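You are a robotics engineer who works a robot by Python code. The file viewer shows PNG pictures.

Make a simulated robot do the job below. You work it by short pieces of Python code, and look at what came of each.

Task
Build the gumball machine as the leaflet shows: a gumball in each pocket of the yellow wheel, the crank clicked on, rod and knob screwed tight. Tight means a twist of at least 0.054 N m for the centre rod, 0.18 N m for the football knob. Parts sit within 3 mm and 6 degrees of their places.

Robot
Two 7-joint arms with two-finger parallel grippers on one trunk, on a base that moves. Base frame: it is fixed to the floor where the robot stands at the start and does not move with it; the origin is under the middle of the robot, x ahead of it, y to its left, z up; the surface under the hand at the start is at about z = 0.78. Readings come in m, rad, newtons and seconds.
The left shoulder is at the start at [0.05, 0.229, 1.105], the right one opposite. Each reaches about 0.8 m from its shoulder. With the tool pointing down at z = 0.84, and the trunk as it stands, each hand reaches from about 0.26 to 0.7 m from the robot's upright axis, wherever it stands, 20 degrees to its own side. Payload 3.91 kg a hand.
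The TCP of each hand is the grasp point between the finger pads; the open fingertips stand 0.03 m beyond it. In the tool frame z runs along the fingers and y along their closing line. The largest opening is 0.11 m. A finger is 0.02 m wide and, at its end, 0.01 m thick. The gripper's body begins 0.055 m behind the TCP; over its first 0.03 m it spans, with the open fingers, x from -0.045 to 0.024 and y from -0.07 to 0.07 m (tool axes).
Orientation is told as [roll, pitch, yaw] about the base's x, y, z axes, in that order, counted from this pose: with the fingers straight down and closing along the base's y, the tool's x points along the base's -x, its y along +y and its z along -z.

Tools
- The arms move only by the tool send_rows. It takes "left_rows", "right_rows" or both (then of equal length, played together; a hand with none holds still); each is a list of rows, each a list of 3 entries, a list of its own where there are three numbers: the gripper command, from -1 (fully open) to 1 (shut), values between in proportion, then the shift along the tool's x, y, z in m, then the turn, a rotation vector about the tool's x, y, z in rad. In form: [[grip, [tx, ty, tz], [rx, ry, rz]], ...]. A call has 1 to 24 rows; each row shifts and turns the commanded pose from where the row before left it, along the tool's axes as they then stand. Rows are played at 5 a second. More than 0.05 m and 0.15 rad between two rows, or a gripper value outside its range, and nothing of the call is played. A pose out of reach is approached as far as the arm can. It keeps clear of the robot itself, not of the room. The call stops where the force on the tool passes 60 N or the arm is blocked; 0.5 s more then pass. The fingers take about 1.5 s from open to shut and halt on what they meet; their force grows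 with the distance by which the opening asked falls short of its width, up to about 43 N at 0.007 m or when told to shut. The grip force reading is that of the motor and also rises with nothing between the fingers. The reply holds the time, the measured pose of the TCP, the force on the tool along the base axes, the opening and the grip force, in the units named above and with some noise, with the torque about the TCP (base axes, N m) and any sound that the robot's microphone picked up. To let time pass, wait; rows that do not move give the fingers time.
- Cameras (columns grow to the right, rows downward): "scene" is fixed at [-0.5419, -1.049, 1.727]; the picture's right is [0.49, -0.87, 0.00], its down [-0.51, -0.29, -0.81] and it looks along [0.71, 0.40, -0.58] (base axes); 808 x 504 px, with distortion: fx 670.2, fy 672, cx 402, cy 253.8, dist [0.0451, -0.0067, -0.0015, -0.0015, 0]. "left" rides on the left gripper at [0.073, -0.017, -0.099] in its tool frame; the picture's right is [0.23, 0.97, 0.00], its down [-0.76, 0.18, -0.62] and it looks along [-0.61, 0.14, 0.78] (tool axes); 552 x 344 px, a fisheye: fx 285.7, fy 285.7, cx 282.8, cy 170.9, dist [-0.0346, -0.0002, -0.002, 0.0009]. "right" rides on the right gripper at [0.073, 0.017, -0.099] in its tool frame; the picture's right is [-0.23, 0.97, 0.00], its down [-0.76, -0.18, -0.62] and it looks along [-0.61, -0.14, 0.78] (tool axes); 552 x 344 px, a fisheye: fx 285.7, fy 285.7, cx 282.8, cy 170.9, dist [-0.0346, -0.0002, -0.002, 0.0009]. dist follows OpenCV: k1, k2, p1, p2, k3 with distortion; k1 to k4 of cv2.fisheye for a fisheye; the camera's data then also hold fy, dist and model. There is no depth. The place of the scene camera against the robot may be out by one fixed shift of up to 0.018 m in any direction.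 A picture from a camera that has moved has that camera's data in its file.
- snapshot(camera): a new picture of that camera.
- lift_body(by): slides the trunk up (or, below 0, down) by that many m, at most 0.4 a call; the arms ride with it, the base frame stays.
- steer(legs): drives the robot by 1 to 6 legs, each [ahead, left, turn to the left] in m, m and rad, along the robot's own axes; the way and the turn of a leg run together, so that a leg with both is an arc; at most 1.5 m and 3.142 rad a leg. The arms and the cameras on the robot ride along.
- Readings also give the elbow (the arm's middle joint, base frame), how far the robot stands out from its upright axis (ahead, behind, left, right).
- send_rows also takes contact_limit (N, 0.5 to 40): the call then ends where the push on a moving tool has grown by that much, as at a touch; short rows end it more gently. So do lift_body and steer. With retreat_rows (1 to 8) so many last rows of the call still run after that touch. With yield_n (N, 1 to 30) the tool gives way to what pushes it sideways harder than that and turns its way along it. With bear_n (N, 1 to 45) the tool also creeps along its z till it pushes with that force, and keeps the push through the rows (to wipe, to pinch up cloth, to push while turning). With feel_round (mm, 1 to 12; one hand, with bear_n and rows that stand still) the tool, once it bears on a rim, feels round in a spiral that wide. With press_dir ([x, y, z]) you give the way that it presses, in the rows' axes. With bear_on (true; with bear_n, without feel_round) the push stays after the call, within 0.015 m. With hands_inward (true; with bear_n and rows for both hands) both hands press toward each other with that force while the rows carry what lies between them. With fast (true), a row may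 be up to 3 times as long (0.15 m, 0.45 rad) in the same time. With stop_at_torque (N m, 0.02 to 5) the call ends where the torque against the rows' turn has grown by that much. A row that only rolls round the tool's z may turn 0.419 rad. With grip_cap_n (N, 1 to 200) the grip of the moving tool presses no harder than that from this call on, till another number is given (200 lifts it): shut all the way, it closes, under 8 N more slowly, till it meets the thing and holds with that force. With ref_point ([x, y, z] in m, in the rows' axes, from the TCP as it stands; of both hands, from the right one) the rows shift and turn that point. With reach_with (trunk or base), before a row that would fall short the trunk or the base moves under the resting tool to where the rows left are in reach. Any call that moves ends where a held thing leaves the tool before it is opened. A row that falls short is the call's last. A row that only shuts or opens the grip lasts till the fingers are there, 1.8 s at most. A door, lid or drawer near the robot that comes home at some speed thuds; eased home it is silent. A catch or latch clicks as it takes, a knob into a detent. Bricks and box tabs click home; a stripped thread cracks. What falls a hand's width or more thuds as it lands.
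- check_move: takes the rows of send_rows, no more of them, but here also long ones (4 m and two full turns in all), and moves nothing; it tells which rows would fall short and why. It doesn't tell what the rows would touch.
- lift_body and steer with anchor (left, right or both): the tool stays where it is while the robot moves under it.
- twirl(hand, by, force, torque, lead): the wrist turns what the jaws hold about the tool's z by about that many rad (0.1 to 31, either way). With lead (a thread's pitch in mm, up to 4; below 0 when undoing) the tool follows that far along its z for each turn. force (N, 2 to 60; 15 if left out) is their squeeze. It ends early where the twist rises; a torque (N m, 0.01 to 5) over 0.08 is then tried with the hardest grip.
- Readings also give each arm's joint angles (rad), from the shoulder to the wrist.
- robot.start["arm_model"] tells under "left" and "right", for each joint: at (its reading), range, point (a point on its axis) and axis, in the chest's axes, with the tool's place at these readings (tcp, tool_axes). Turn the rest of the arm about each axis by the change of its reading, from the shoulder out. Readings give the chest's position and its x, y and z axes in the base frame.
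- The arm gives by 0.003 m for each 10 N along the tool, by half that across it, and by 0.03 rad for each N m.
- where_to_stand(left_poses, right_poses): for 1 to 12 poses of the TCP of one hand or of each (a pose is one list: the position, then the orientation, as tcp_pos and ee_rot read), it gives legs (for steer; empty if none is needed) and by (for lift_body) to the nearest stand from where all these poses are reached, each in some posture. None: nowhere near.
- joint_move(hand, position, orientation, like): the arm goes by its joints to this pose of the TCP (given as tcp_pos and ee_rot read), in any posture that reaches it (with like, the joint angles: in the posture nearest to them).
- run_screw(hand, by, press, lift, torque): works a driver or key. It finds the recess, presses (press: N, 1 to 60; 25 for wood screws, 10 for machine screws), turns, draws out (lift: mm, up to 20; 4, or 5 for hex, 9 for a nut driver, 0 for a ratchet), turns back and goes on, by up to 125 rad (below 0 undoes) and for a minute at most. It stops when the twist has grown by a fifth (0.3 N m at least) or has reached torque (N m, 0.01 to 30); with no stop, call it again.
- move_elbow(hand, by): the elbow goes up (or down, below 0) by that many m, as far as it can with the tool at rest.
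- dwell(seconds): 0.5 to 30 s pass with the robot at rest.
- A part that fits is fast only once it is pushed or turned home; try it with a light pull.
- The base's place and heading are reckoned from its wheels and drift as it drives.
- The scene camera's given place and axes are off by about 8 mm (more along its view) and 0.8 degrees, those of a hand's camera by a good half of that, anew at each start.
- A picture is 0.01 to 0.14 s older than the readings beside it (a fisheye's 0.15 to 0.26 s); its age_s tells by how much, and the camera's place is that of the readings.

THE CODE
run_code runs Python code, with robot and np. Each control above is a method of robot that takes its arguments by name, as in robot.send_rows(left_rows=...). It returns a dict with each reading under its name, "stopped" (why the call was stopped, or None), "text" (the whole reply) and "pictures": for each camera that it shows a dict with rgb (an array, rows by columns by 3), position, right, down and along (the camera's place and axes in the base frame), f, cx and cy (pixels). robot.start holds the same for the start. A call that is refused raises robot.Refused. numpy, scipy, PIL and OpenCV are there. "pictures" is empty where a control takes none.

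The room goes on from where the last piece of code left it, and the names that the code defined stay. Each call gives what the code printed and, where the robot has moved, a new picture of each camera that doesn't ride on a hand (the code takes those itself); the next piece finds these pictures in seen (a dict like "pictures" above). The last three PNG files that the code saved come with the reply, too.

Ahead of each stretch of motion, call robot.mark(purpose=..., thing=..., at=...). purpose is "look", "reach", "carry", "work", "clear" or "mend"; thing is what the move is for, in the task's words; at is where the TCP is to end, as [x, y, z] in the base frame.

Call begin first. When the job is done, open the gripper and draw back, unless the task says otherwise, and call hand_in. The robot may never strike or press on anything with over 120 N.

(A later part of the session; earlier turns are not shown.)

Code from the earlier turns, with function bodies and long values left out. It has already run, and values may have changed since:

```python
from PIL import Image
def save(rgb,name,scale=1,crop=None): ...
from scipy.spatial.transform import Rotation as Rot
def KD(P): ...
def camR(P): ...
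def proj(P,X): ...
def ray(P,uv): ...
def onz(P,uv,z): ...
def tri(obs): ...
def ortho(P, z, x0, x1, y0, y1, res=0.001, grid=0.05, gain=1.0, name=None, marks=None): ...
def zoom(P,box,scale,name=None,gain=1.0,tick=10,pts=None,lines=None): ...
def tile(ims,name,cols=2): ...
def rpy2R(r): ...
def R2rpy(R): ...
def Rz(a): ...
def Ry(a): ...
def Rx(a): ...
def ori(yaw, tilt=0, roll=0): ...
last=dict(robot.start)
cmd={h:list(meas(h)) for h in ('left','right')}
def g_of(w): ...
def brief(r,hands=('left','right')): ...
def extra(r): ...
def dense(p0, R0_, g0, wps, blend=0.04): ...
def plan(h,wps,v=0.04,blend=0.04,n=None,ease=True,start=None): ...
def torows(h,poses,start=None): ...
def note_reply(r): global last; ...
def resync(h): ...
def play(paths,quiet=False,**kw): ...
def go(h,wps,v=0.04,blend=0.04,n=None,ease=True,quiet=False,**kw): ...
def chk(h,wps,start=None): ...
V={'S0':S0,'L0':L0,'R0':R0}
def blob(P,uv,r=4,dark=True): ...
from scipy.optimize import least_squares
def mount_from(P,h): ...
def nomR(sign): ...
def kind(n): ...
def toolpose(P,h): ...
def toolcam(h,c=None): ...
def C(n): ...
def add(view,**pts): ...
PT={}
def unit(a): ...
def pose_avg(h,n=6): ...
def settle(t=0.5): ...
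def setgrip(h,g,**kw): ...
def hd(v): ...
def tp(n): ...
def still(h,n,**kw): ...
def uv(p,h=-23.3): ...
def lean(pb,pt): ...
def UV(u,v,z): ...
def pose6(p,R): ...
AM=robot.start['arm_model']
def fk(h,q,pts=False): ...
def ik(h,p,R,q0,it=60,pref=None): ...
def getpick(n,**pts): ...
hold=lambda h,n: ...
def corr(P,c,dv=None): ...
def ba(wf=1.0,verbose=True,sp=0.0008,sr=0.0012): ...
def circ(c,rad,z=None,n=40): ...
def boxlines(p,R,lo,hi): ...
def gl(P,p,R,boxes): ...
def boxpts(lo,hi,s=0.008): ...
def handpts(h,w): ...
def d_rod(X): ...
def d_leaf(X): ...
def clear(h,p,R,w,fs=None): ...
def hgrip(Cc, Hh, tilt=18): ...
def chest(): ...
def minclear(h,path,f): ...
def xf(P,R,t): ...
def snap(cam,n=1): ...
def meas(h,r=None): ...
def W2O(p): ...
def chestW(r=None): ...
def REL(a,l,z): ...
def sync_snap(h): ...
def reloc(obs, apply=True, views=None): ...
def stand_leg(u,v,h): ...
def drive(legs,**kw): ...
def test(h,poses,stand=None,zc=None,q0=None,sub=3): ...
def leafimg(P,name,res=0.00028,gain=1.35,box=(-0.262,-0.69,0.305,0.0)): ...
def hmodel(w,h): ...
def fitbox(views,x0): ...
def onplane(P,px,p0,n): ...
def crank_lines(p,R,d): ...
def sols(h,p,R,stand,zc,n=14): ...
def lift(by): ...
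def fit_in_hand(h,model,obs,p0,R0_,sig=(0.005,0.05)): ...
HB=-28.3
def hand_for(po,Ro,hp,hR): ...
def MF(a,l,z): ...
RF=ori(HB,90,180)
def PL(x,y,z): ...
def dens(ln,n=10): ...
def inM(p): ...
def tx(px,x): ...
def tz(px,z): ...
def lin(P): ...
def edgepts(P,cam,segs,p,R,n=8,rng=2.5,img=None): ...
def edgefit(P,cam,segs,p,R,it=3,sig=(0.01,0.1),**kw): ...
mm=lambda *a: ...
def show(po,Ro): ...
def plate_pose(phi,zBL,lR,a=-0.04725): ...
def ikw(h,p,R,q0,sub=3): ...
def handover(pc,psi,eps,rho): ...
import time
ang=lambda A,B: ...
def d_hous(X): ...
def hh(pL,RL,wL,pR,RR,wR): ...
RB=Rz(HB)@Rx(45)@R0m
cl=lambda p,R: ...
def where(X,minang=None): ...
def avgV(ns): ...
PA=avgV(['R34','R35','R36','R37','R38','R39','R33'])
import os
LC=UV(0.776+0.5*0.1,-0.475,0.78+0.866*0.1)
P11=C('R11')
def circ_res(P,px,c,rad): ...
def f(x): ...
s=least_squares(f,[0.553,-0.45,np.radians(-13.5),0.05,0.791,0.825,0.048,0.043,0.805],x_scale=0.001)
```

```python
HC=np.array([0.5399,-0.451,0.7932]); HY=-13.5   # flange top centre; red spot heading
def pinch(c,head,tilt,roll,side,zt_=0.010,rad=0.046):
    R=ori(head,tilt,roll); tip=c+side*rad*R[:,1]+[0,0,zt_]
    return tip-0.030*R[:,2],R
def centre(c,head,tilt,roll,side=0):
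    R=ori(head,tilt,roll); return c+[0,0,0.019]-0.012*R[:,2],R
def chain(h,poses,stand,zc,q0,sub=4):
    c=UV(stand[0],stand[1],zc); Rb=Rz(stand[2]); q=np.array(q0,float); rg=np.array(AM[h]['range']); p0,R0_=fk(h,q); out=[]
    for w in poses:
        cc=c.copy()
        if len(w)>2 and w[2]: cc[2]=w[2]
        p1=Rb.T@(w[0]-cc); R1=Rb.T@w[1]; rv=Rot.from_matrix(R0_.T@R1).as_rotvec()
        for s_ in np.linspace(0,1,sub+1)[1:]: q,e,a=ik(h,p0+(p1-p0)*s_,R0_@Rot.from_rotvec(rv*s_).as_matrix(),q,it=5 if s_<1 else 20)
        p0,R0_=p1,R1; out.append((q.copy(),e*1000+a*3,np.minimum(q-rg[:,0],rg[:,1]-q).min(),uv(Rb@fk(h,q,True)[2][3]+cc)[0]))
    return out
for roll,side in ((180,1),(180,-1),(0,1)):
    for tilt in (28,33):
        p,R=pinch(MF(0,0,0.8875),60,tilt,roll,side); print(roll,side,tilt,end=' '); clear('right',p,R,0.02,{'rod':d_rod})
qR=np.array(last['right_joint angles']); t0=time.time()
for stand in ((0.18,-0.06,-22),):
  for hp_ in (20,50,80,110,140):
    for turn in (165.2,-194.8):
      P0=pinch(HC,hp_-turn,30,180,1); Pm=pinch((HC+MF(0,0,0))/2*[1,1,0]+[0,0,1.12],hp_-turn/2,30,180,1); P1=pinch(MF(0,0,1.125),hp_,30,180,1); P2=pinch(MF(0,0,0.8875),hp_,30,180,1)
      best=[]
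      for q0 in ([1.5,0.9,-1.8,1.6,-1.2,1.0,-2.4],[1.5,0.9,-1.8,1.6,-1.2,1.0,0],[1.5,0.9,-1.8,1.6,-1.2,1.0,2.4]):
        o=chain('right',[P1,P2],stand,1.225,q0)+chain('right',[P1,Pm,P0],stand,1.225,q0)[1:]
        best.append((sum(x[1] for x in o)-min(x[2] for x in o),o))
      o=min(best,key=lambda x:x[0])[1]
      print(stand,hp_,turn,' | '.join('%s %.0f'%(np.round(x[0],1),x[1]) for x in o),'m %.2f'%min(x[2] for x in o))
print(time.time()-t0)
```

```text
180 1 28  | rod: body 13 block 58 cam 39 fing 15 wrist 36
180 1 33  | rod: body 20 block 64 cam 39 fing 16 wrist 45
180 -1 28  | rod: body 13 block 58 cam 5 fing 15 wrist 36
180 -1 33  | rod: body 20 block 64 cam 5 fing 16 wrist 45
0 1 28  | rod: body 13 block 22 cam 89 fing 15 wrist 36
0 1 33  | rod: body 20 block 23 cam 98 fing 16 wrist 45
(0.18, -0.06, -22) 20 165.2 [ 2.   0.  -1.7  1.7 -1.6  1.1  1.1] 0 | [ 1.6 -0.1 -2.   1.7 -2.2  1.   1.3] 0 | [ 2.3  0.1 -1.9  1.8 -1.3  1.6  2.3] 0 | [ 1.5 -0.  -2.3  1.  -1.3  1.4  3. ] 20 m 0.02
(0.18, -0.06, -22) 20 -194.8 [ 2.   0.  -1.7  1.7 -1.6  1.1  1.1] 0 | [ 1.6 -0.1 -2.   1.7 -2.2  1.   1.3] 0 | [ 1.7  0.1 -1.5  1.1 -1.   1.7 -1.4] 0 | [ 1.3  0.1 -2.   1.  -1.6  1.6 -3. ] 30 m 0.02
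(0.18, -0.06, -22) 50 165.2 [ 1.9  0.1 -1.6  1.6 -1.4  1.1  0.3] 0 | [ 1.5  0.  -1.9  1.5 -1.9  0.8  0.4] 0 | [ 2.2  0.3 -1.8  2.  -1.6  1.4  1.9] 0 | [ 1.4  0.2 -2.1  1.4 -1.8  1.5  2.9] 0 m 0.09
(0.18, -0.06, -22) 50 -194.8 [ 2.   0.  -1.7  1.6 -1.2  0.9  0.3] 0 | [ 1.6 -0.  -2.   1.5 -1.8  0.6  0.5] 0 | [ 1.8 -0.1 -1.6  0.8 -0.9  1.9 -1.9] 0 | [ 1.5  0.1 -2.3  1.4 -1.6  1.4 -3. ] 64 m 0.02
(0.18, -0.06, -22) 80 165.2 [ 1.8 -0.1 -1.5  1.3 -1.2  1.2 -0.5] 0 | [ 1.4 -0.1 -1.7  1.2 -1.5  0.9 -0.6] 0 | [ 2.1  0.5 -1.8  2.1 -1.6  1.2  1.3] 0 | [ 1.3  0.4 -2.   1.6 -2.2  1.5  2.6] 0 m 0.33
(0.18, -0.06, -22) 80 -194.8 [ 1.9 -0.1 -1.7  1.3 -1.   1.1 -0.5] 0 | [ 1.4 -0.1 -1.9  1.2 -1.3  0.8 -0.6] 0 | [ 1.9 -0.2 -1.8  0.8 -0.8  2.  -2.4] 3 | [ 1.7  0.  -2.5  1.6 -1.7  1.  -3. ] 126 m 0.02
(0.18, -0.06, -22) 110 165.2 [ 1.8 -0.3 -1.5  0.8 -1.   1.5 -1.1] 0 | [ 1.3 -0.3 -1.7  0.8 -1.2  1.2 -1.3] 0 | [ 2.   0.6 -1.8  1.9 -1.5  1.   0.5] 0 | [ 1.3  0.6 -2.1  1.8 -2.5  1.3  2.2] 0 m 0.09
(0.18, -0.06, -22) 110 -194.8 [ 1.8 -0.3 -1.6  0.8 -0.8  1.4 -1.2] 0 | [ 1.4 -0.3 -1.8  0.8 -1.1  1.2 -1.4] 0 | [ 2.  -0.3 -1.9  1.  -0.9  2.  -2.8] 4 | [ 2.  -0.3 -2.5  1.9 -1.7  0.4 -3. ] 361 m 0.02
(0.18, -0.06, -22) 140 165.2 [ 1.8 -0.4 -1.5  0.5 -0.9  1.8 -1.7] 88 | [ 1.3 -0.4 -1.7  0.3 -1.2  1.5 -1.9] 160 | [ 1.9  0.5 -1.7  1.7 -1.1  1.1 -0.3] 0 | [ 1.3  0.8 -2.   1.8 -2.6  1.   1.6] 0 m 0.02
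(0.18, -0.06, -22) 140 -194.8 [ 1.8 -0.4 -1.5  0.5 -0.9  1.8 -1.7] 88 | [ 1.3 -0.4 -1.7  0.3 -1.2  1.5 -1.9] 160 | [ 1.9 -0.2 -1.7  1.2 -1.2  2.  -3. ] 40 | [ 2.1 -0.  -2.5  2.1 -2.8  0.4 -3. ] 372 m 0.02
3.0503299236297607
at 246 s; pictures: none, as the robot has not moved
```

```python
for stand in ((0.18,-0.06,-22),(0.18,-0.02,-15),(0.083,-0.056,-21.2)):
  for hp_ in (20,35,50,65):
      turn=165.2
      P0=pinch(HC,hp_-turn,30,0,-1); Pm=pinch((HC+MF(0,0,0))/2*[1,1,0]+[0,0,1.08],hp_-turn/2,30,0,-1); P1=pinch(MF(0,0,1.125),hp_,30,0,-1); P2=pinch(MF(0,0,0.8875),hp_,30,0,-1)
      o=chain('right',[pinch(HC+[0,0,0.1],0,30,0,-1),pinch(HC+[0,0,0.1],-70,30,0,-1),P0+(1.18,),Pm,P1,P2],stand,1.225,qR)[2:]
      print(stand,hp_,' | '.join('%s %.0f'%(np.round(x[0],1),x[1]) for x in o),'m %.2f'%min(x[2] for x in o))
```

```text
(0.18, -0.06, -22) 20 [ 1.3  0.2 -1.8  1.1 -1.7  1.7  0. ] 0 | [ 2.   0.1 -1.8  1.9 -1.5  1.7 -0.7] 0 | [ 1.9  0.  -1.6  1.7 -1.7  1.2 -2.1] 0 | [ 1.5 -0.1 -2.   1.7 -2.2  1.  -1.8] 0 m 0.27
(0.18, -0.06, -22) 35 [ 1.3  0.2 -1.9  1.3 -1.8  1.7 -0.1] 0 | [ 2.   0.2 -1.8  2.  -1.6  1.6 -0.9] 0 | [ 1.9  0.1 -1.6  1.7 -1.6  1.2 -2.4] 0 | [ 1.5 -0.  -1.9  1.6 -2.1  0.9 -2.2] 0 m 0.29
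(0.18, -0.06, -22) 50 [ 1.4  0.3 -1.9  1.5 -1.9  1.7 -0.2] 0 | [ 2.   0.3 -1.7  2.1 -1.8  1.5 -1.2] 0 | [ 1.8  0.1 -1.5  1.6 -1.5  1.2 -2.8] 0 | [ 1.5  0.  -1.9  1.5 -1.9  0.7 -2.7] 0 m 0.18
(0.18, -0.06, -22) 65 [ 1.4  0.3 -1.9  1.6 -2.   1.6 -0.4] 0 | [ 1.9  0.4 -1.7  2.1 -1.8  1.4 -1.5] 0 | [ 1.6 -0.  -1.3  1.4 -1.5  1.3 -3. ] 37 | [ 1.4 -0.  -1.9  1.4 -1.6  0.7 -3. ] 43 m 0.02
(0.18, -0.02, -15) 20 [ 1.3  0.5 -1.8  1.4 -1.7  1.7  0.1] 0 | [ 2.1  0.3 -1.8  2.1 -1.5  1.7 -0.6] 0 | [ 2.   0.3 -1.6  2.  -1.7  1.2 -2. ] 0 | [ 1.5  0.2 -2.   1.9 -2.3  1.  -1.7] 0 m 0.29
(0.18, -0.02, -15) 35 [ 1.3  0.5 -1.8  1.5 -1.8  1.7 -0. ] 0 | [ 2.   0.4 -1.8  2.2 -1.7  1.7 -0.9] 0 | [ 1.9  0.3 -1.6  1.9 -1.6  1.2 -2.4] 0 | [ 1.5  0.3 -1.9  1.9 -2.2  0.9 -2.1] 0 m 0.30
(0.18, -0.02, -15) 50 [ 1.4  0.6 -1.9  1.7 -1.9  1.7 -0.2] 0 | [ 2.   0.6 -1.8  2.3 -1.8  1.6 -1.2] 0 | [ 1.8  0.3 -1.5  1.8 -1.5  1.2 -2.7] 0 | [ 1.5  0.3 -1.9  1.8 -2.   0.8 -2.6] 0 m 0.26
(0.18, -0.02, -15) 65 [ 1.4  0.6 -1.9  1.8 -2.1  1.6 -0.4] 0 | [ 1.9  0.7 -1.7  2.3 -1.8  1.5 -1.5] 0 | [ 1.7  0.3 -1.3  1.7 -1.5  1.3 -3. ] 20 | [ 1.5  0.2 -2.   1.7 -1.7  0.7 -3. ] 15 m 0.02
(0.083, -0.056, -21.2) 20 [ 1.3 -0.2 -1.7  0.2 -1.8  1.7 -0.5] 5 | [ 1.9  0.1 -1.8  1.6 -1.7  1.7 -1. ] 0 | [ 1.9  0.  -1.6  1.4 -1.6  1.2 -2.4] 0 | [ 1.5 -0.  -1.9  1.4 -2.1  0.9 -2.2] 0 m 0.19
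(0.083, -0.056, -21.2) 35 [ 1.3  0.  -1.8  0.7 -1.8  1.7 -0.5] 0 | [ 1.9  0.2 -1.8  1.7 -1.8  1.6 -1.2] 0 | [ 1.8  0.  -1.5  1.4 -1.5  1.2 -2.8] 0 | [ 1.4  0.  -1.9  1.3 -1.9  0.8 -2.7] 0 m 0.23
(0.083, -0.056, -21.2) 50 [ 1.3  0.1 -1.9  1.  -1.9  1.6 -0.6] 0 | [ 1.9  0.3 -1.7  1.8 -1.8  1.5 -1.5] 0 | [ 1.7  0.  -1.4  1.2 -1.5  1.3 -3. ] 31 | [ 1.4 -0.  -1.8  1.2 -1.6  0.8 -3. ] 37 m 0.02
(0.083, -0.056, -21.2) 65 [ 1.4  0.2 -1.9  1.2 -2.   1.6 -0.7] 0 | [ 1.8  0.4 -1.7  1.8 -1.8  1.3 -1.8] 0 | [ 1.6 -0.1 -1.2  1.  -1.5  1.4 -3. ] 97 | [ 1.3 -0.1 -1.5  1.  -1.6  1.  -3. ] 122 m 0.02
at 246 s; pictures: none, as the robot has not moved
```

```python
w=where(PT['g5']); print(w[:8])
ims=[]
for d,n,px in w[:4]:
    s_=0.075/(d/1000); ims.append(zoom(C(n),(px[0]-s_,px[1]-s_,px[0]+s_,px[1]+s_),400/s_,gain=1.2))
tile(ims,'a.png')
ims=[]
for n in ('L22','L25','R11','L38'):
    P=C(n); px=proj(P,[0.719,-0.4925,0.80])[0]; d=np.linalg.norm(P['position']-[0.719,-0.4925,0.8])/P['f']; s_=0.06/d; ims.append(zoom(P,(px[0]-s_,px[1]-s_,px[0]+s_,px[1]+s_),400/s_,gain=1.0))
tile(ims,'b.png')
```

```text
[(np.float64(0.57), 'L32', array([65., 64.])), (np.float64(0.74), 'L31', array([114.,  39.])), (np.float64(1.12), 'L13', array([481., 293.])), (np.float64(1.22), 'L14', array([450., 232.])), (np.float64(1.23), 'L12', array([461., 235.])), (np.float64(1.83), 'L10', array([389., 140.])), (np.float64(1.9), 'L11', array([472.,  75.])), (np.float64(1.92), 'L0', array([354., 172.]))]
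at 246 s; pictures: a.png, b.png
```

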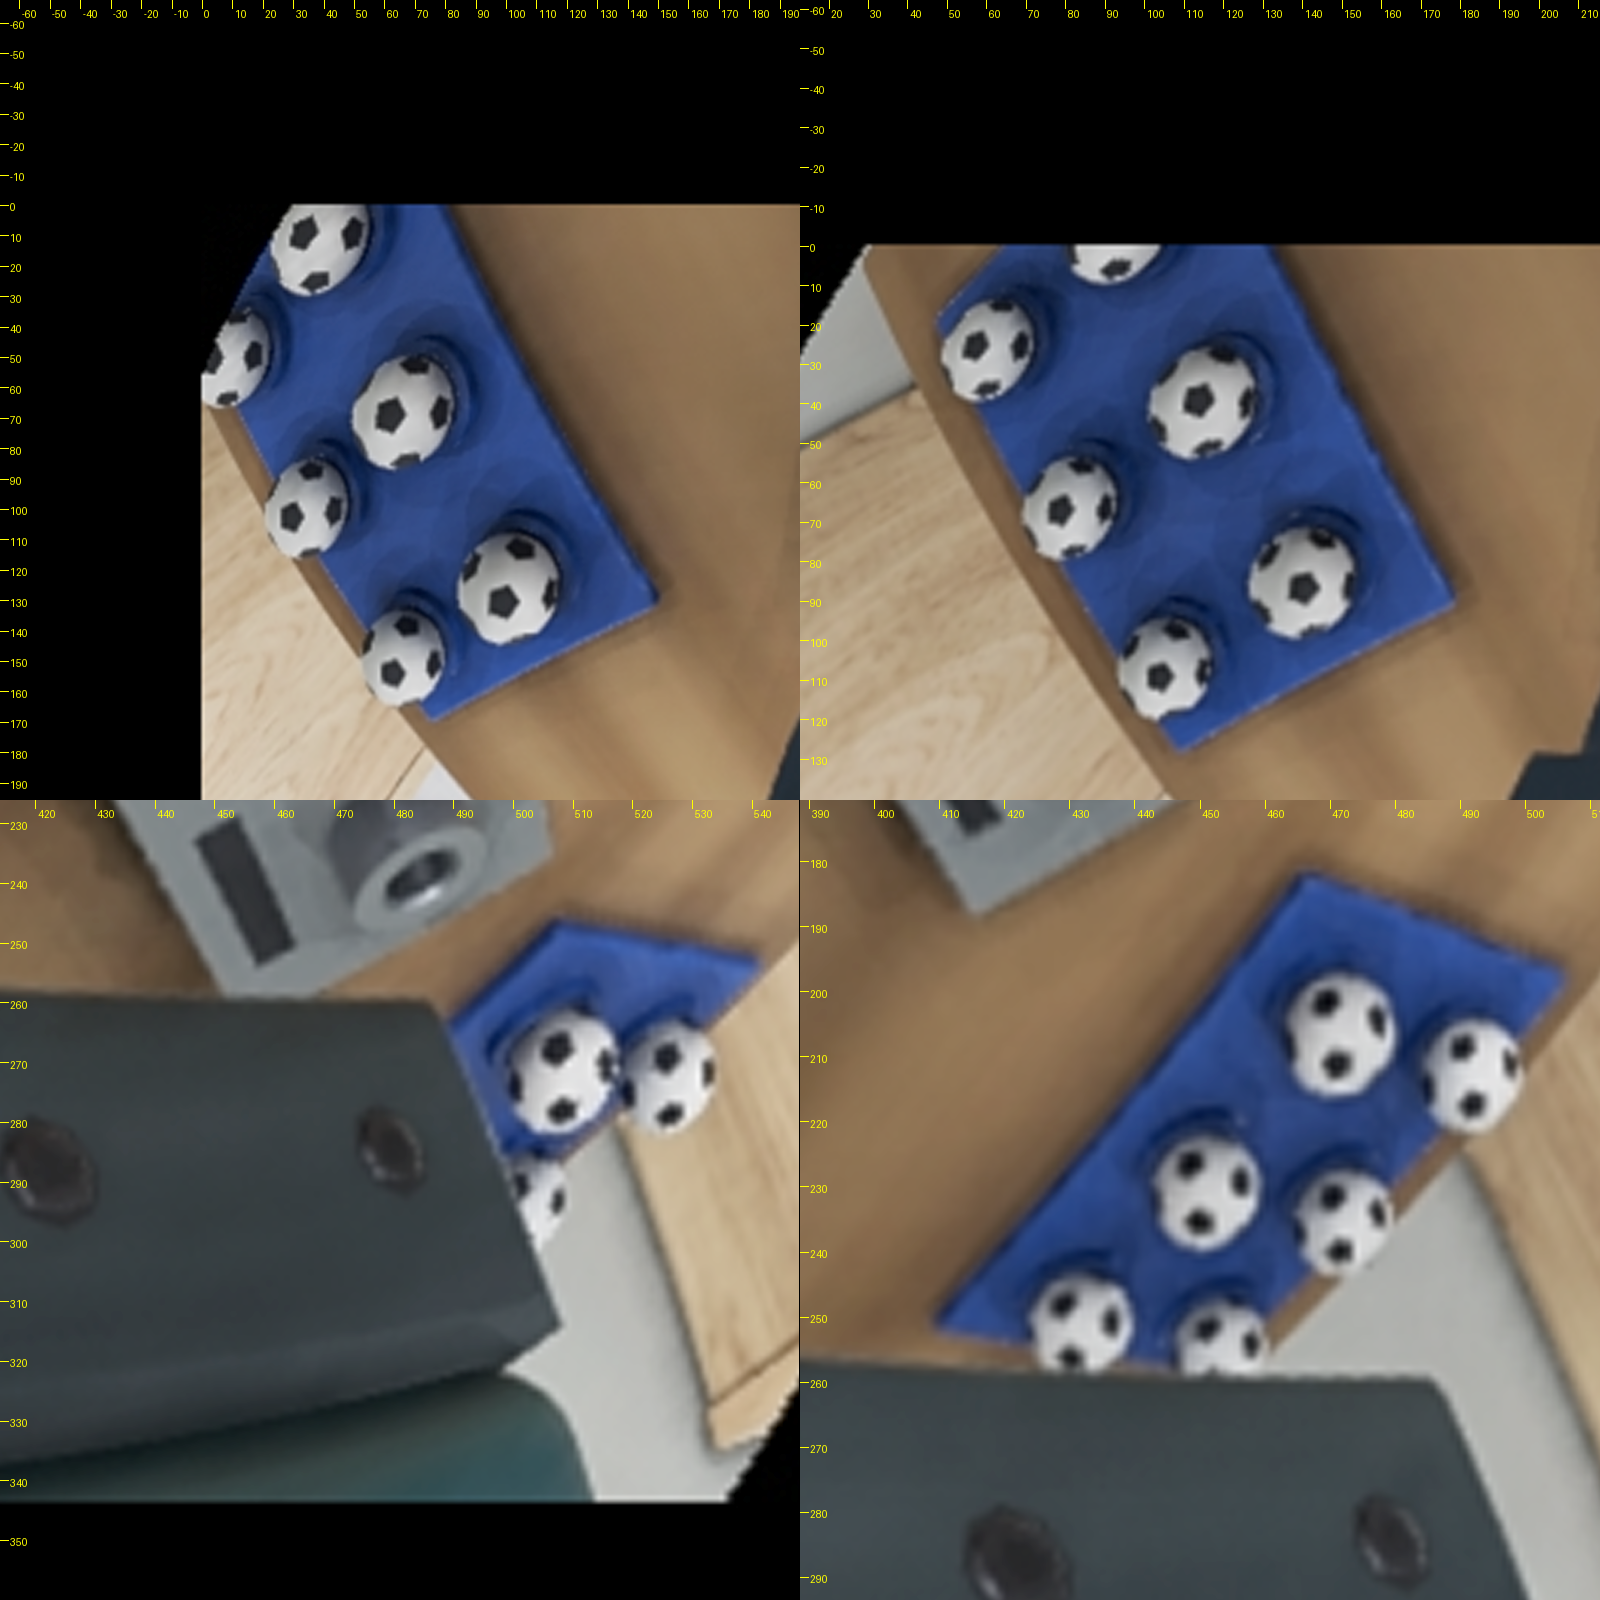

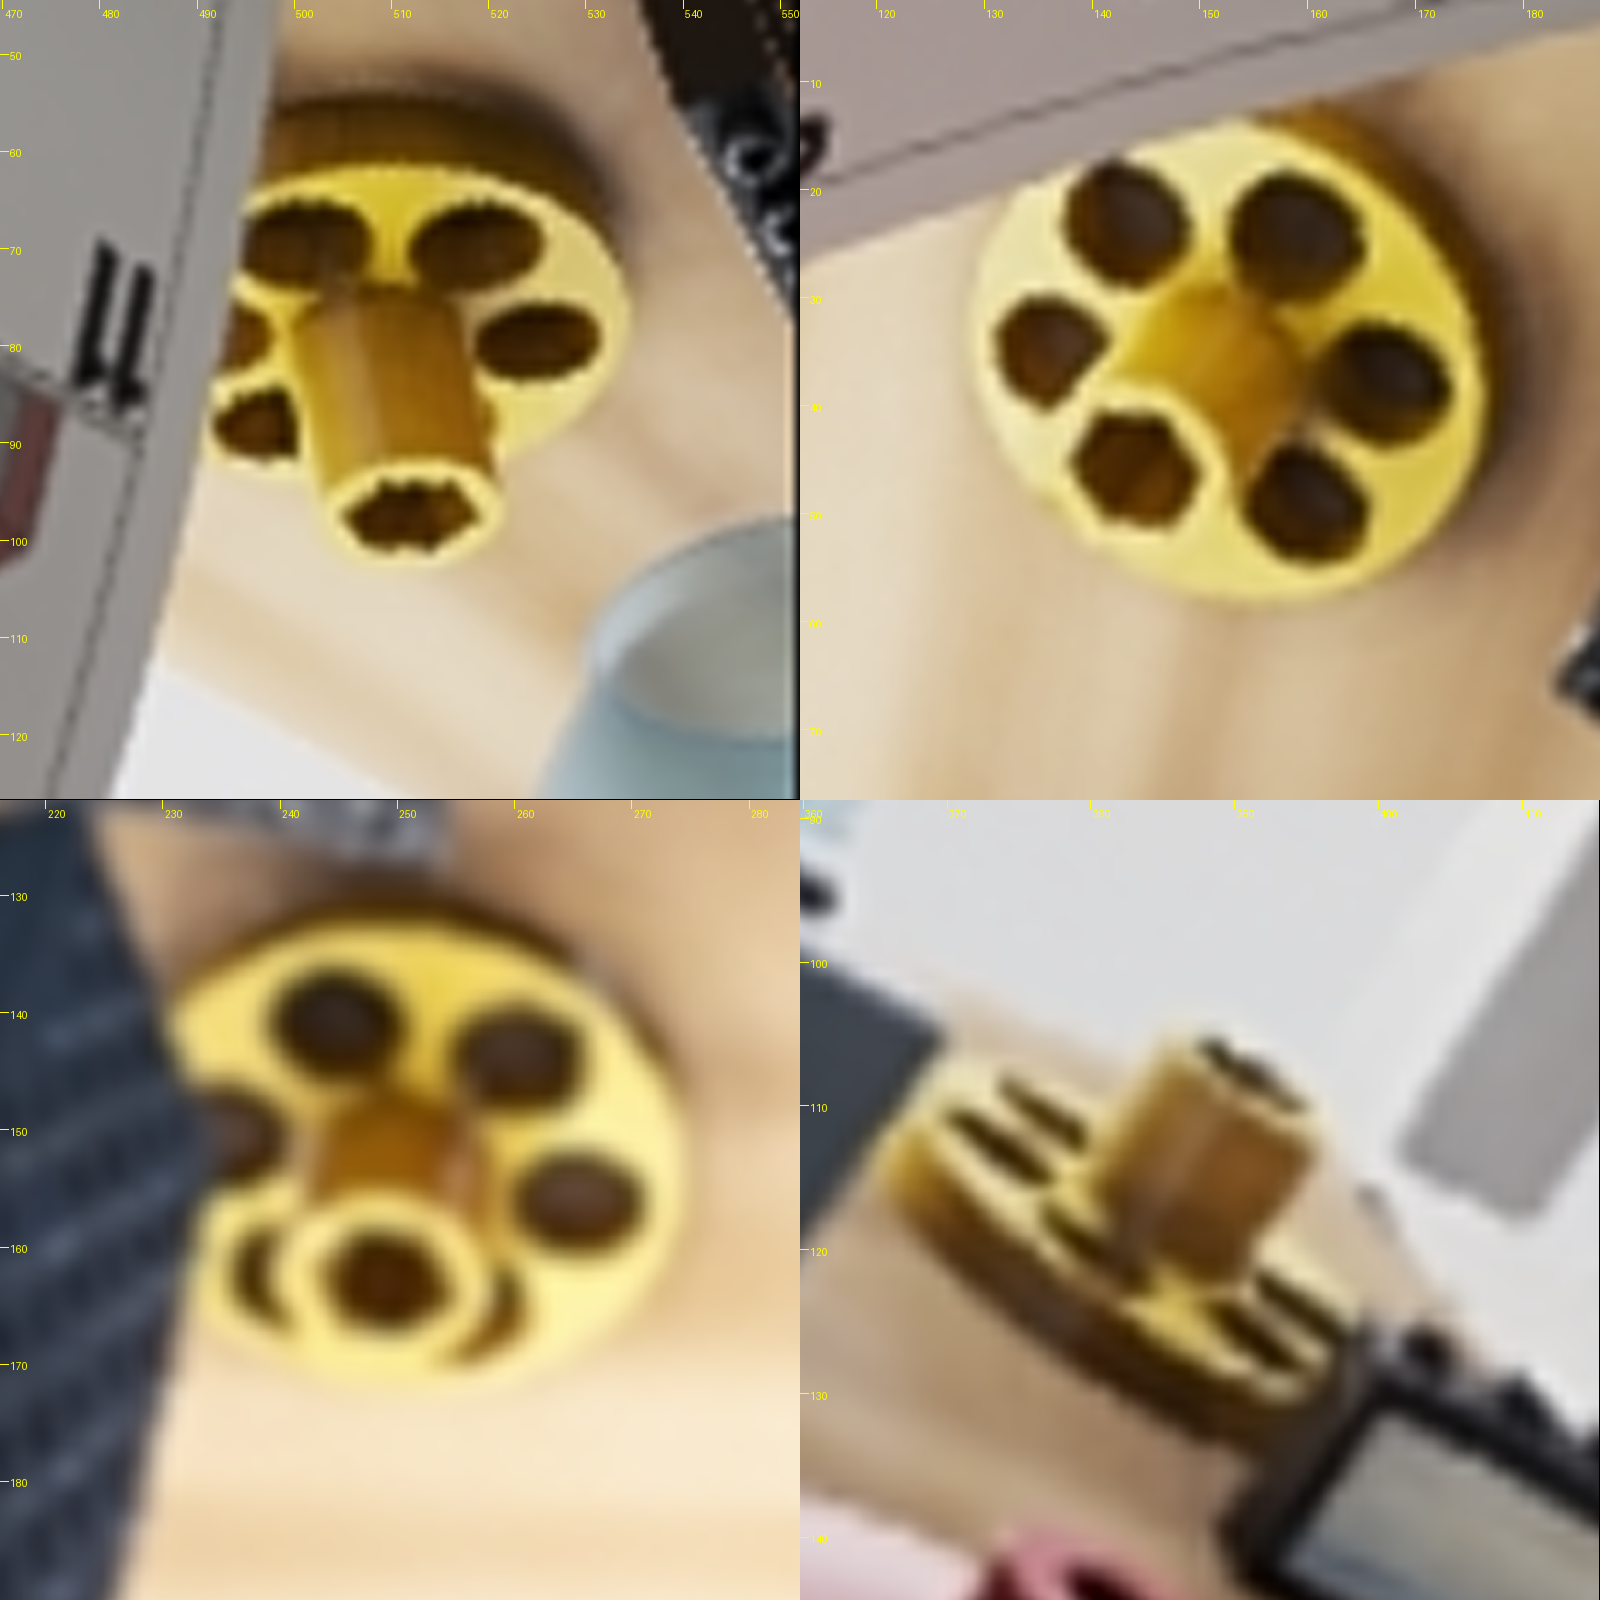

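```python
cW,AW=chestW(); hb=hd(AW[:,0]); fw=0.10*unit(hb)
HEADP=38; pP,RP=pinch(HC,HEADP-165.2,30,0,-1)
pPh=pP-0.075*RP[:,2]+[0,0,0.02]
GC=np.array([0.654,0.283,0.793])
RLp=ori(-80,28,0); pLp=GC+[0,0,0.13]-0.03*unit(-80)
l0=cmd['left'][0]
wl=[(l0-0.045*unit(HB)+[0,0,0.005],RF,g_of(0.06)),(l0-0.075*unit(HB)+0.1*unit(HB+90)+[0,0,0.07],ori(-40,70,135),None),((l0+pLp-fw)/2+[0,0,0.07]-0.03*unit(HB)+0.06*unit(HB+90),ori(-55,50,80),None),(pLp-fw,RLp,g_of(0.05))]
r0=cmd['right'][0]
wr=[(r0+0.012*unit(HB)-0.012*RB[:,2],RB,None),(r0+0.02*unit(HB)-0.10*RB[:,2]+[0,0,0.02],RB,None),(pPh-fw,RP,g_of(0.028))]
pa=plan('left',wl,start=(l0,RF,g_of(0.055)),v=0.047); pb_=plan('right',wr,v=0.047); print(len(pa),len(pb_))
n=max(len(pa),len(pb_)); pa=plan('left',wl,start=(l0,RF,g_of(0.055)),n=n); pb_=plan('right',wr,n=n)
GLC=np.array([0.79,-0.36,0.845]); d_globe=lambda X: np.linalg.norm(X-GLC,axis=1)-0.075
tabl=lambda X:X[:,2]-0.78
for h,pp in (('left',pa),('right',pb_)):
    for nm,f_ in (('rod',d_rod),('hous',d_hous),('leaf',d_leaf),('tab',tabl),('globe',d_globe)): print(h,nm,minclear(h,pp,f_).astype(int))
chk('left',wl); chk('right',wr)
st=(0.083,-0.056,-21.2)
for x in chain('left',[(w[0],w[1]) for w in wl],st,1.225,last['left_joint angles']): print(np.round(x[0],2),round(x[1]),np.round(x[3],2))
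for x in chain('right',[(w[0],w[1]) for w in wr]+[(pP-fw,RP)],st,1.225,last['right_joint angles']): print(np.round(x[0],2),round(x[1]),np.round(x[3],2))
```

```text
23 19
left rod [ 92 114 117 122 128 137 148 159 172 187 204 222 242 263 282 300 319 338 358 376 390 399 403]
left hous [ 45  70  75  81  88  97 107 116 127 141 159 178 199 219 236 251 268 285 302 316 329 338 342]
left leaf [326 352 357 363 369 374 380 385 389 392 394 393 391 389 385 382 380 379 379 379 379 380 380]
left tab [ 34  46  59  73  87  94 100 104 107 110 114 119 125 127 125 121 119 117 115 114 113 112 112]
left globe [363 391 401 412 423 435 447 458 468 479 492 505 519 533 545 558 571 584 599 614 630 641 647]
right rod [ 43  58  65  78  86  94 100  96  93  90  88  87  87  88  89  91  96 103 109 115 124 132 136]
right hous [ 11  15  24  50  57  62  65  70  75  83  93 103 115 128 128 122 118 114 113 114 115 118 120]
right leaf [161 172 187 203 209 210 212 214 219 224 231 238 246 253 261 270 271 266 262 260 259 256 255]
right tab [ 58  87 116 135 134 132 129 128 126 124 122 120 119 117 115 113 112 110 108 107 105 104 103]
right globe [160 161 169 183 188 190 190 187 186 185 186 188 192 197 203 210 216 218 216 215 214 206 203]
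every row is in reach
every row is in reach
[-0.72 -0.15  0.08  1.96 -0.74  0.43 -2.52] 0 [-0.06  0.12  0.98]
[-1.03  0.77  0.24  2.32 -0.15 -0.06 -1.58] 0 [-0.06  0.39  1.1 ]
[-1.13  0.96  0.88  1.99 -1.2   0.78  0.71] 0 [-0.03  0.43  1.14]
[-0.74  1.24  0.63  1.35 -1.28  1.35  1.6 ] 0 [0.07 0.47 1.15]
[ 1.15 -0.03 -1.58  0.84 -1.29  0.67 -2.46] 0 [ 0.42 -0.24  1.1 ]
[ 1.29  0.24 -1.56  1.22 -1.35  0.75 -2.25] 0 [ 0.44 -0.33  1.14]
[ 1.54  0.14 -2.01  1.33 -1.55  1.65 -0.11] 0 [ 0.45 -0.3   1.21]
[ 1.35  0.2  -2.03  1.27 -1.72  1.55 -0.12] 0 [ 0.44 -0.32  1.15]
at 246 s; pictures: scene
```

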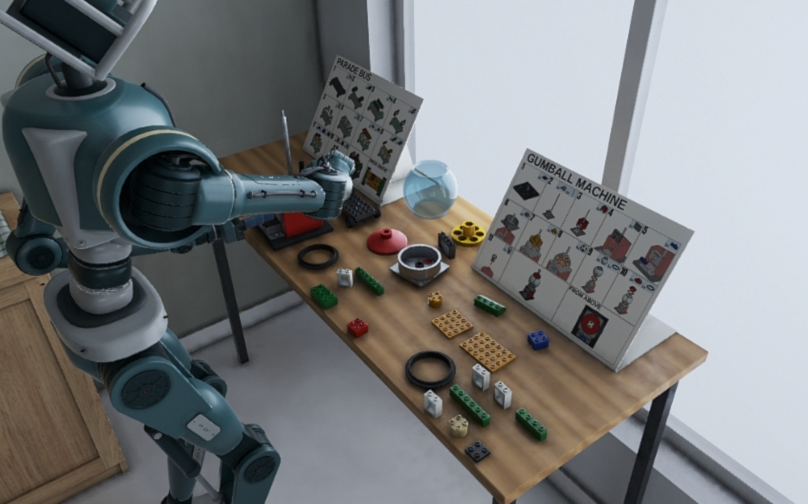

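```python
robot.mark(purpose='clear',thing='crank',at=W2O(l0-0.045*unit(HB)))
setgrip('left',g_of(0.055),quiet=True)
robot.mark(purpose='reach',thing='hopper',at=W2O(pPh))
r=play({'left':pa,'right':pb_})
if not r['stopped']:
    r=drive([[0.10,0,0]])
settle()
V['L48']=snap('left',6); V['R48']=snap('right',6); V['S48']=snap('scene',6)
def marks(n,keys,box=(0,0,552,344),s=2.5,name=None,gain=1.2):
    P=C(n); return zoom(P,box,s,name,gain=gain,tick=20 if s<4 else 10,pts=proj(P,[PT[k] for k in keys]))
marks('L48',['g1','g2','g4','g5','g6','knob','cNL','cFL','pinL'],name='a.png')
P=C('R48'); zoom(P,(0,0,552,344),2.5,'b.png',gain=1.2,tick=20,lines=[proj(P,circ(HC+[0,0,0.0287],r_)) for r_ in (0.0485,0.0435)])
```

```text
> left joints allow a turn about the tool's z of: [1.396, -4.538]
  > right joints allow a turn about the tool's z of: [3.142, -2.793]
  > stops so far: 1
t=253.2 stop=None
 left p=[0.5663 0.3422 0.9239] rpy=[  0.1 -27.9 -80.8] F=[0.2, 0.6, 0.2] T=[-0.03, 0.01, 0.0] open=0.0502 gf=0.1 q=[-0.77  1.25  0.65  1.35  1.87 -1.34 -1.54]
 right p=[ 0.4402 -0.3491  0.9137] rpy=[   0.1  -29.9 -128.3] F=[-0.6, -0.2, -0.2] T=[0.01, 0.0, -0.01] open=0.0284 gf=0.1 q=[ 1.67  0.05 -2.23  1.32 -1.34  1.49 -0.12]
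  err left [-0.2 -0.6  0.9] [ 0.1  -0.03  0.33]
  err right [ 0.7 -0.3 -0.4] [ 0.04 -0.09  0.04]
  > stops so far: 1
t=254.6 stop=None
 left p=[0.6532 0.306  0.9233] rpy=[ -0.1 -27.8 -81.1] F=[0.1, -0.3, 0.6] T=[-0.04, -0.02, -0.01] open=0.0502 gf=0.1 q=[-0.77  1.25  0.65  1.35  1.87 -1.34 -1.54]
 right p=[ 0.5284 -0.3843  0.9141] rpy=[  -0.1  -30.  -128.2] F=[1.2, 0.1, -0.2] T=[-0.04, -0.01, 0.01] open=0.0284 gf=0.0 q=[ 1.67  0.05 -2.23  1.32 -1.34  1.49 -0.12]
stand [ 0.1789 -0.0551  1.2238] -21.18743177588075 [0.53, 0.295, 0.719, 0.299]
  err left [-0.4 -2.3  0.3] [ 0.14  0.08 -0.04]
  err right [ 1.3 -0.9 -0. ] [0.09 0.06 0.03]
at 255 s; pictures: scene, a.png, b.png
```

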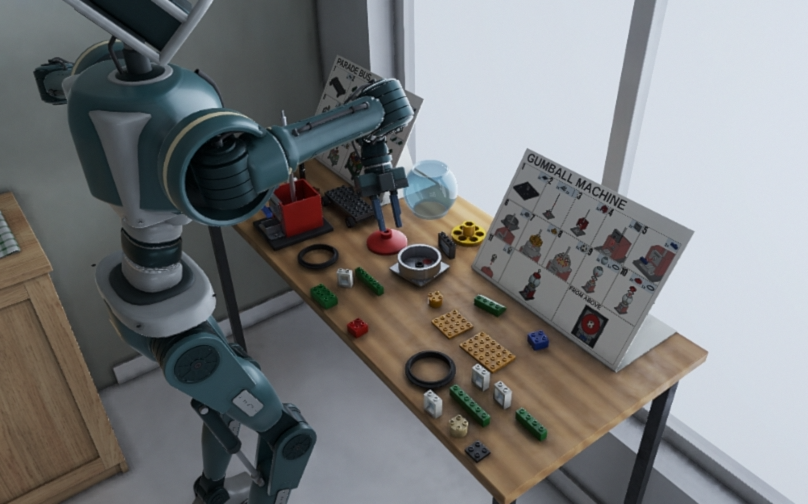

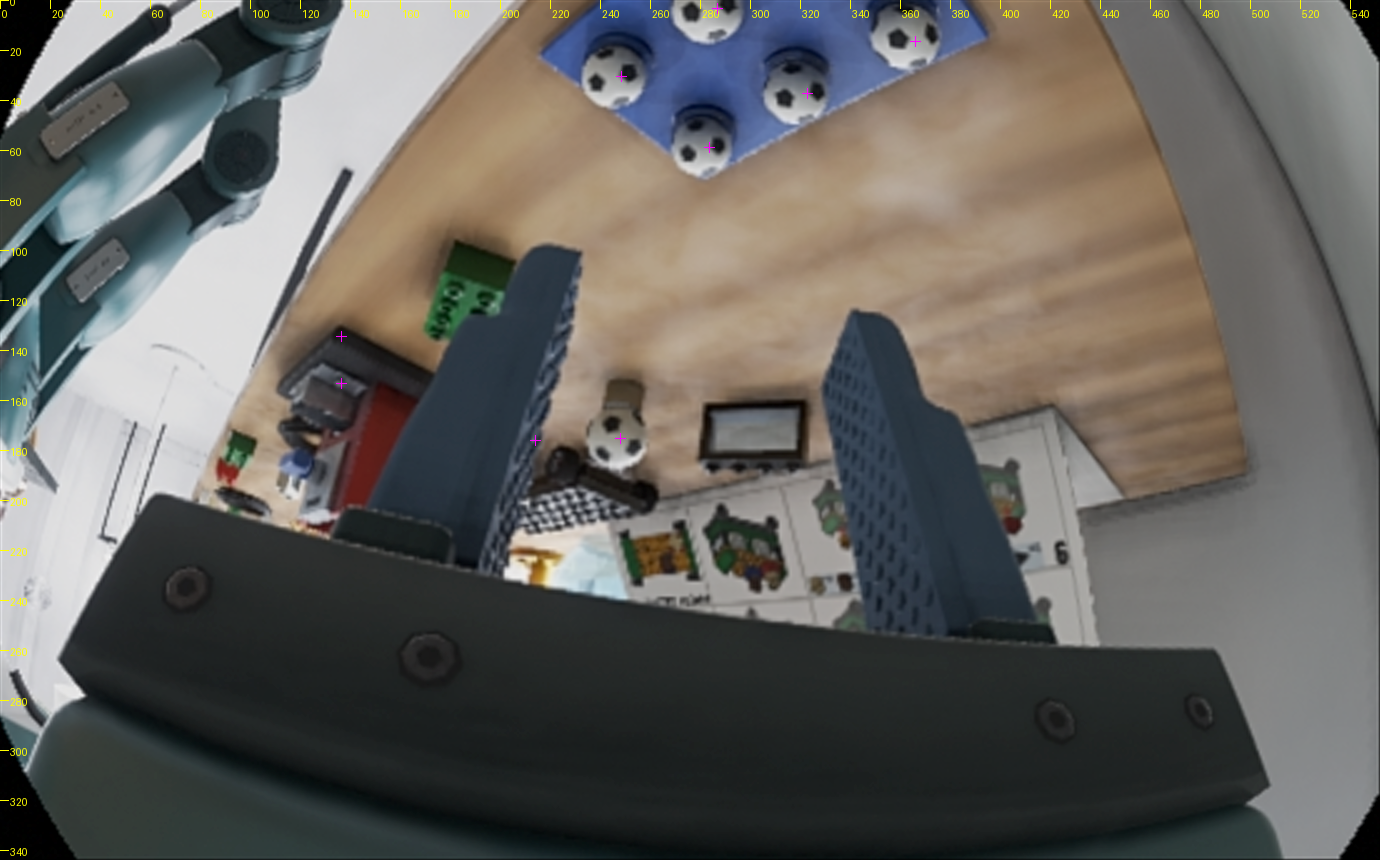

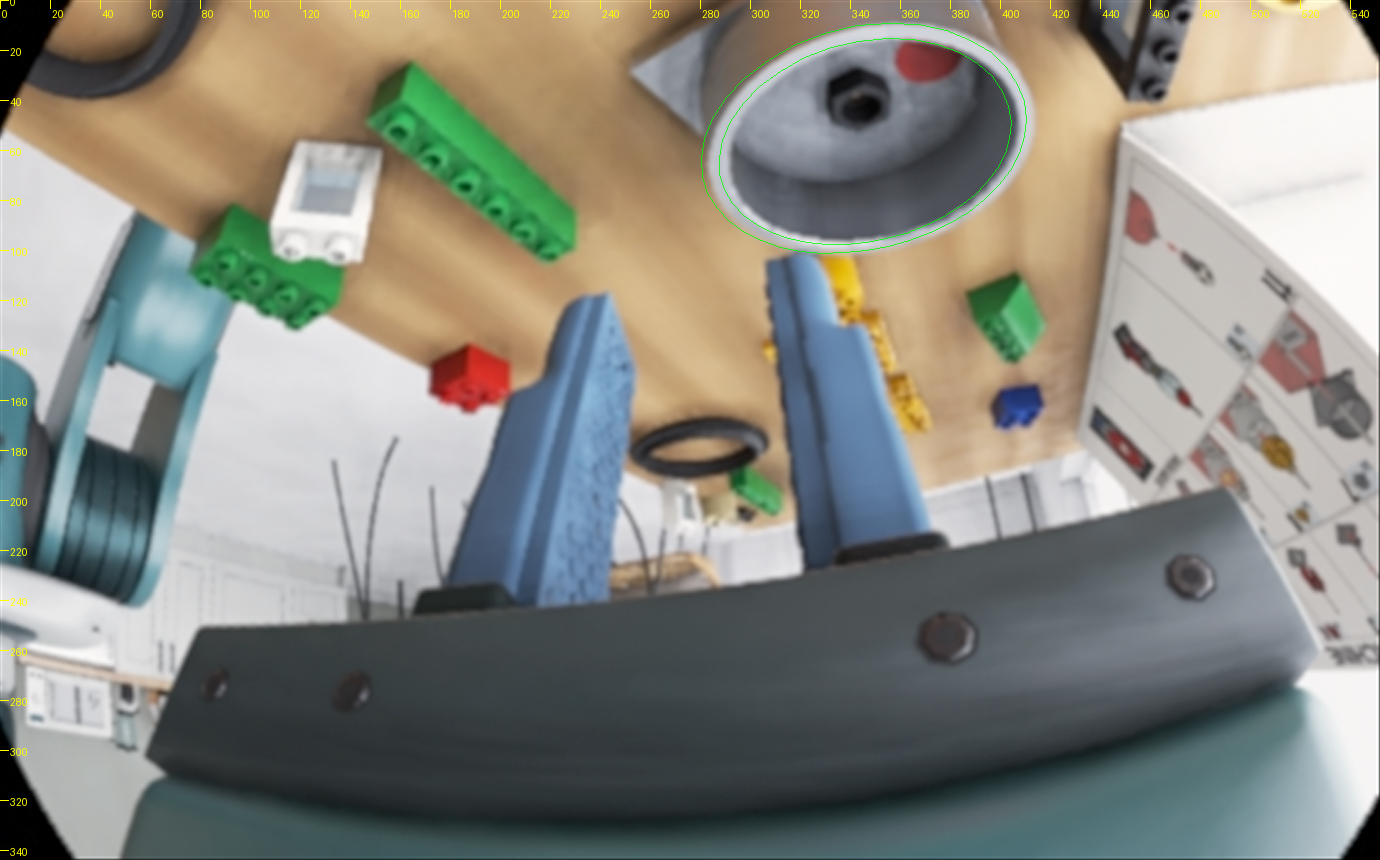

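```python
P=C('R48')
segsC=lambda rad,z,a0=0,a1=360,n=24:[(np.array([rad*np.cos(t),rad*np.sin(t),z]),np.array([rad*np.cos(t+0.03),rad*np.sin(t+0.03),z])) for t in np.radians(np.linspace(a0,a1,n,endpoint=False))]
def fitrim(P,c,rads,z,a0=0,a1=360,free_z=True,rng=2.0,it=3,n=24):
    c=np.array(c,float); rads=list(rads)
    for i in range(it):
        E=[edgepts(P,P,segsC(r_,z,a0,a1,n),c,np.eye(3),n=1,rng=rng) for r_ in rads]
        def f(x):
            out=[]
            for k,e in enumerate(E):
                Q=np.array([q[1] for q in e]); ok=(Q[:,1]>2)&(Q[:,0]>2)&(Q[:,1]<342)
                out.append(circ_res(P,Q[ok],np.r_[x[:2],x[2]+z],x[3+k])/0.4)
            return np.r_[np.concatenate(out),(x[2]-c0z)/(0.002 if free_z else 1e-5),(x[3:]-r0_)/0.001]
        if i==0: c0z=c[2]; r0_=np.array(rads)
        s=least_squares(f,np.r_[c,rads],x_scale=0.001,loss='soft_l1'); c=s.x[:3]; rads=list(s.x[3:])
    return c,np.round(rads,4),np.round(np.median(abs(s.fun))*0.4,2)
print(fitrim(P,HC,(0.0485,0.0435),0.0287)); print(fitrim(P,HC,(0.0485,0.0435),0.0287,free_z=False))
zoom(P,(240,0,420,110),8,'a.png',gain=1.3,tick=10,pts=proj(P,[HC+Rz(HY)@[-0.0497,-0.0497,0],HC+[0,0,0.009],HC+0.0266*unit(HY)]))
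reloc({'L48':{'g1':(246,30),'g4':(281,59),'g5':(319,36.5),'g6':(362,14.5),'knob':(247,175.5)}},apply=False)
```

```text
(array([ 0.5417, -0.4526,  0.7932]), array([0.049 , 0.0429]), np.float64(0.51))
(array([ 0.5417, -0.4526,  0.7932]), array([0.0489, 0.0429]), np.float64(0.51))
shift mm [0.6 3.3] turn deg -0.31 res [-0.9  0.3 -0.5 -0.6  0.4 -0.2  0.5  0.7  0.3 -0.2]
at 255 s; pictures: a.png
```

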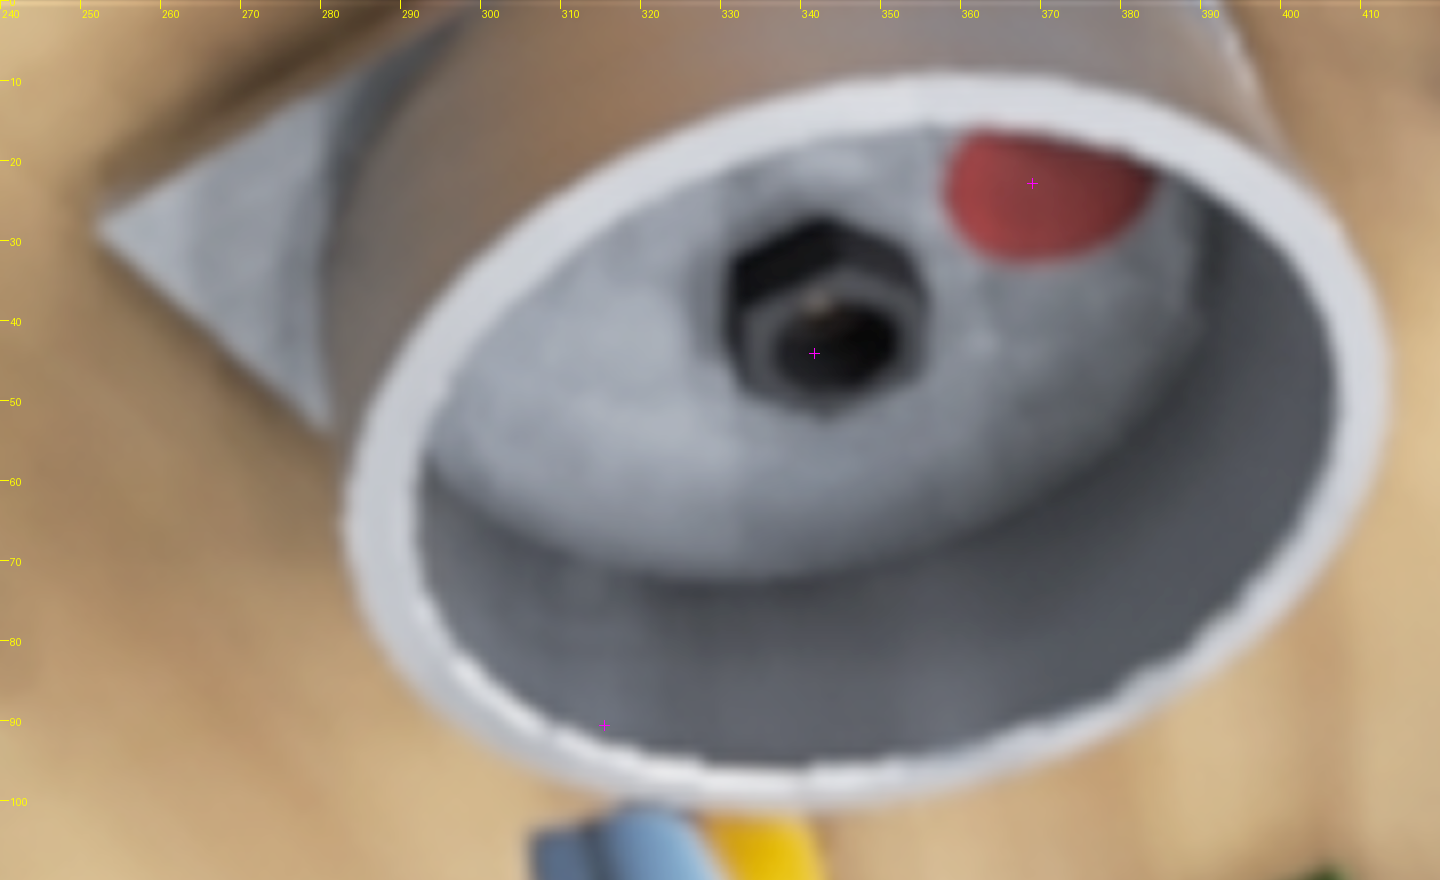

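```python
HC=np.array([0.5417,-0.4526,0.7932])
pP,RP=pinch(HC+0.007*unit(HEADP-165.2),HEADP-165.2,30,0,-1,rad=0.0445)
a,b=tp('R48'); off=a-cmd['right'][0]; print('off',np.round(off*1000,1))
robot.mark(purpose='reach',thing='hopper',at=W2O(pP))
r=go('right',[(pP-off-0.04*RP[:,2],RP,g_of(0.026)),(pP-off,RP,g_of(0.024))],v=0.025,blend=0.02)
settle(); V['R49']=snap('right',6); print(np.round((tp('R49')[0]-pP)*1000,1))
P=C('R49'); print(fitrim(P,HC,(0.049,0.043),0.0287,a0=-150,a1=110))
zoom(P,(200,30,500,270),4,'a.png',gain=1.2,lines=[proj(P,circ(HC+[0,0,0.0287],r_)) for r_ in (0.049,0.043)])
```

```text
off [ 1.8 -1.5 -0.2]
  > right joints allow a turn about the tool's z of: [3.142, -2.793]
  > stops so far: 1
t=256.9 stop=None
 right p=[ 0.5078 -0.4237  0.8291] rpy=[  -0.2  -29.9 -128.1] F=[0.8, -0.1, 0.8] T=[0.01, 0.0, -0.02] open=0.0246 gf=0.1 q=[ 1.44  0.16 -2.19  1.26 -1.58  1.44 -0.14]
  err right [ 2.2 -0.9 -0.3] [0.16 0.06 0.15]
[ 1.7 -0.2 -0.6]
(array([ 0.5422, -0.4541,  0.7912]), array([0.0487, 0.0429]), np.float64(0.79))
at 257 s; pictures: scene, a.png
```

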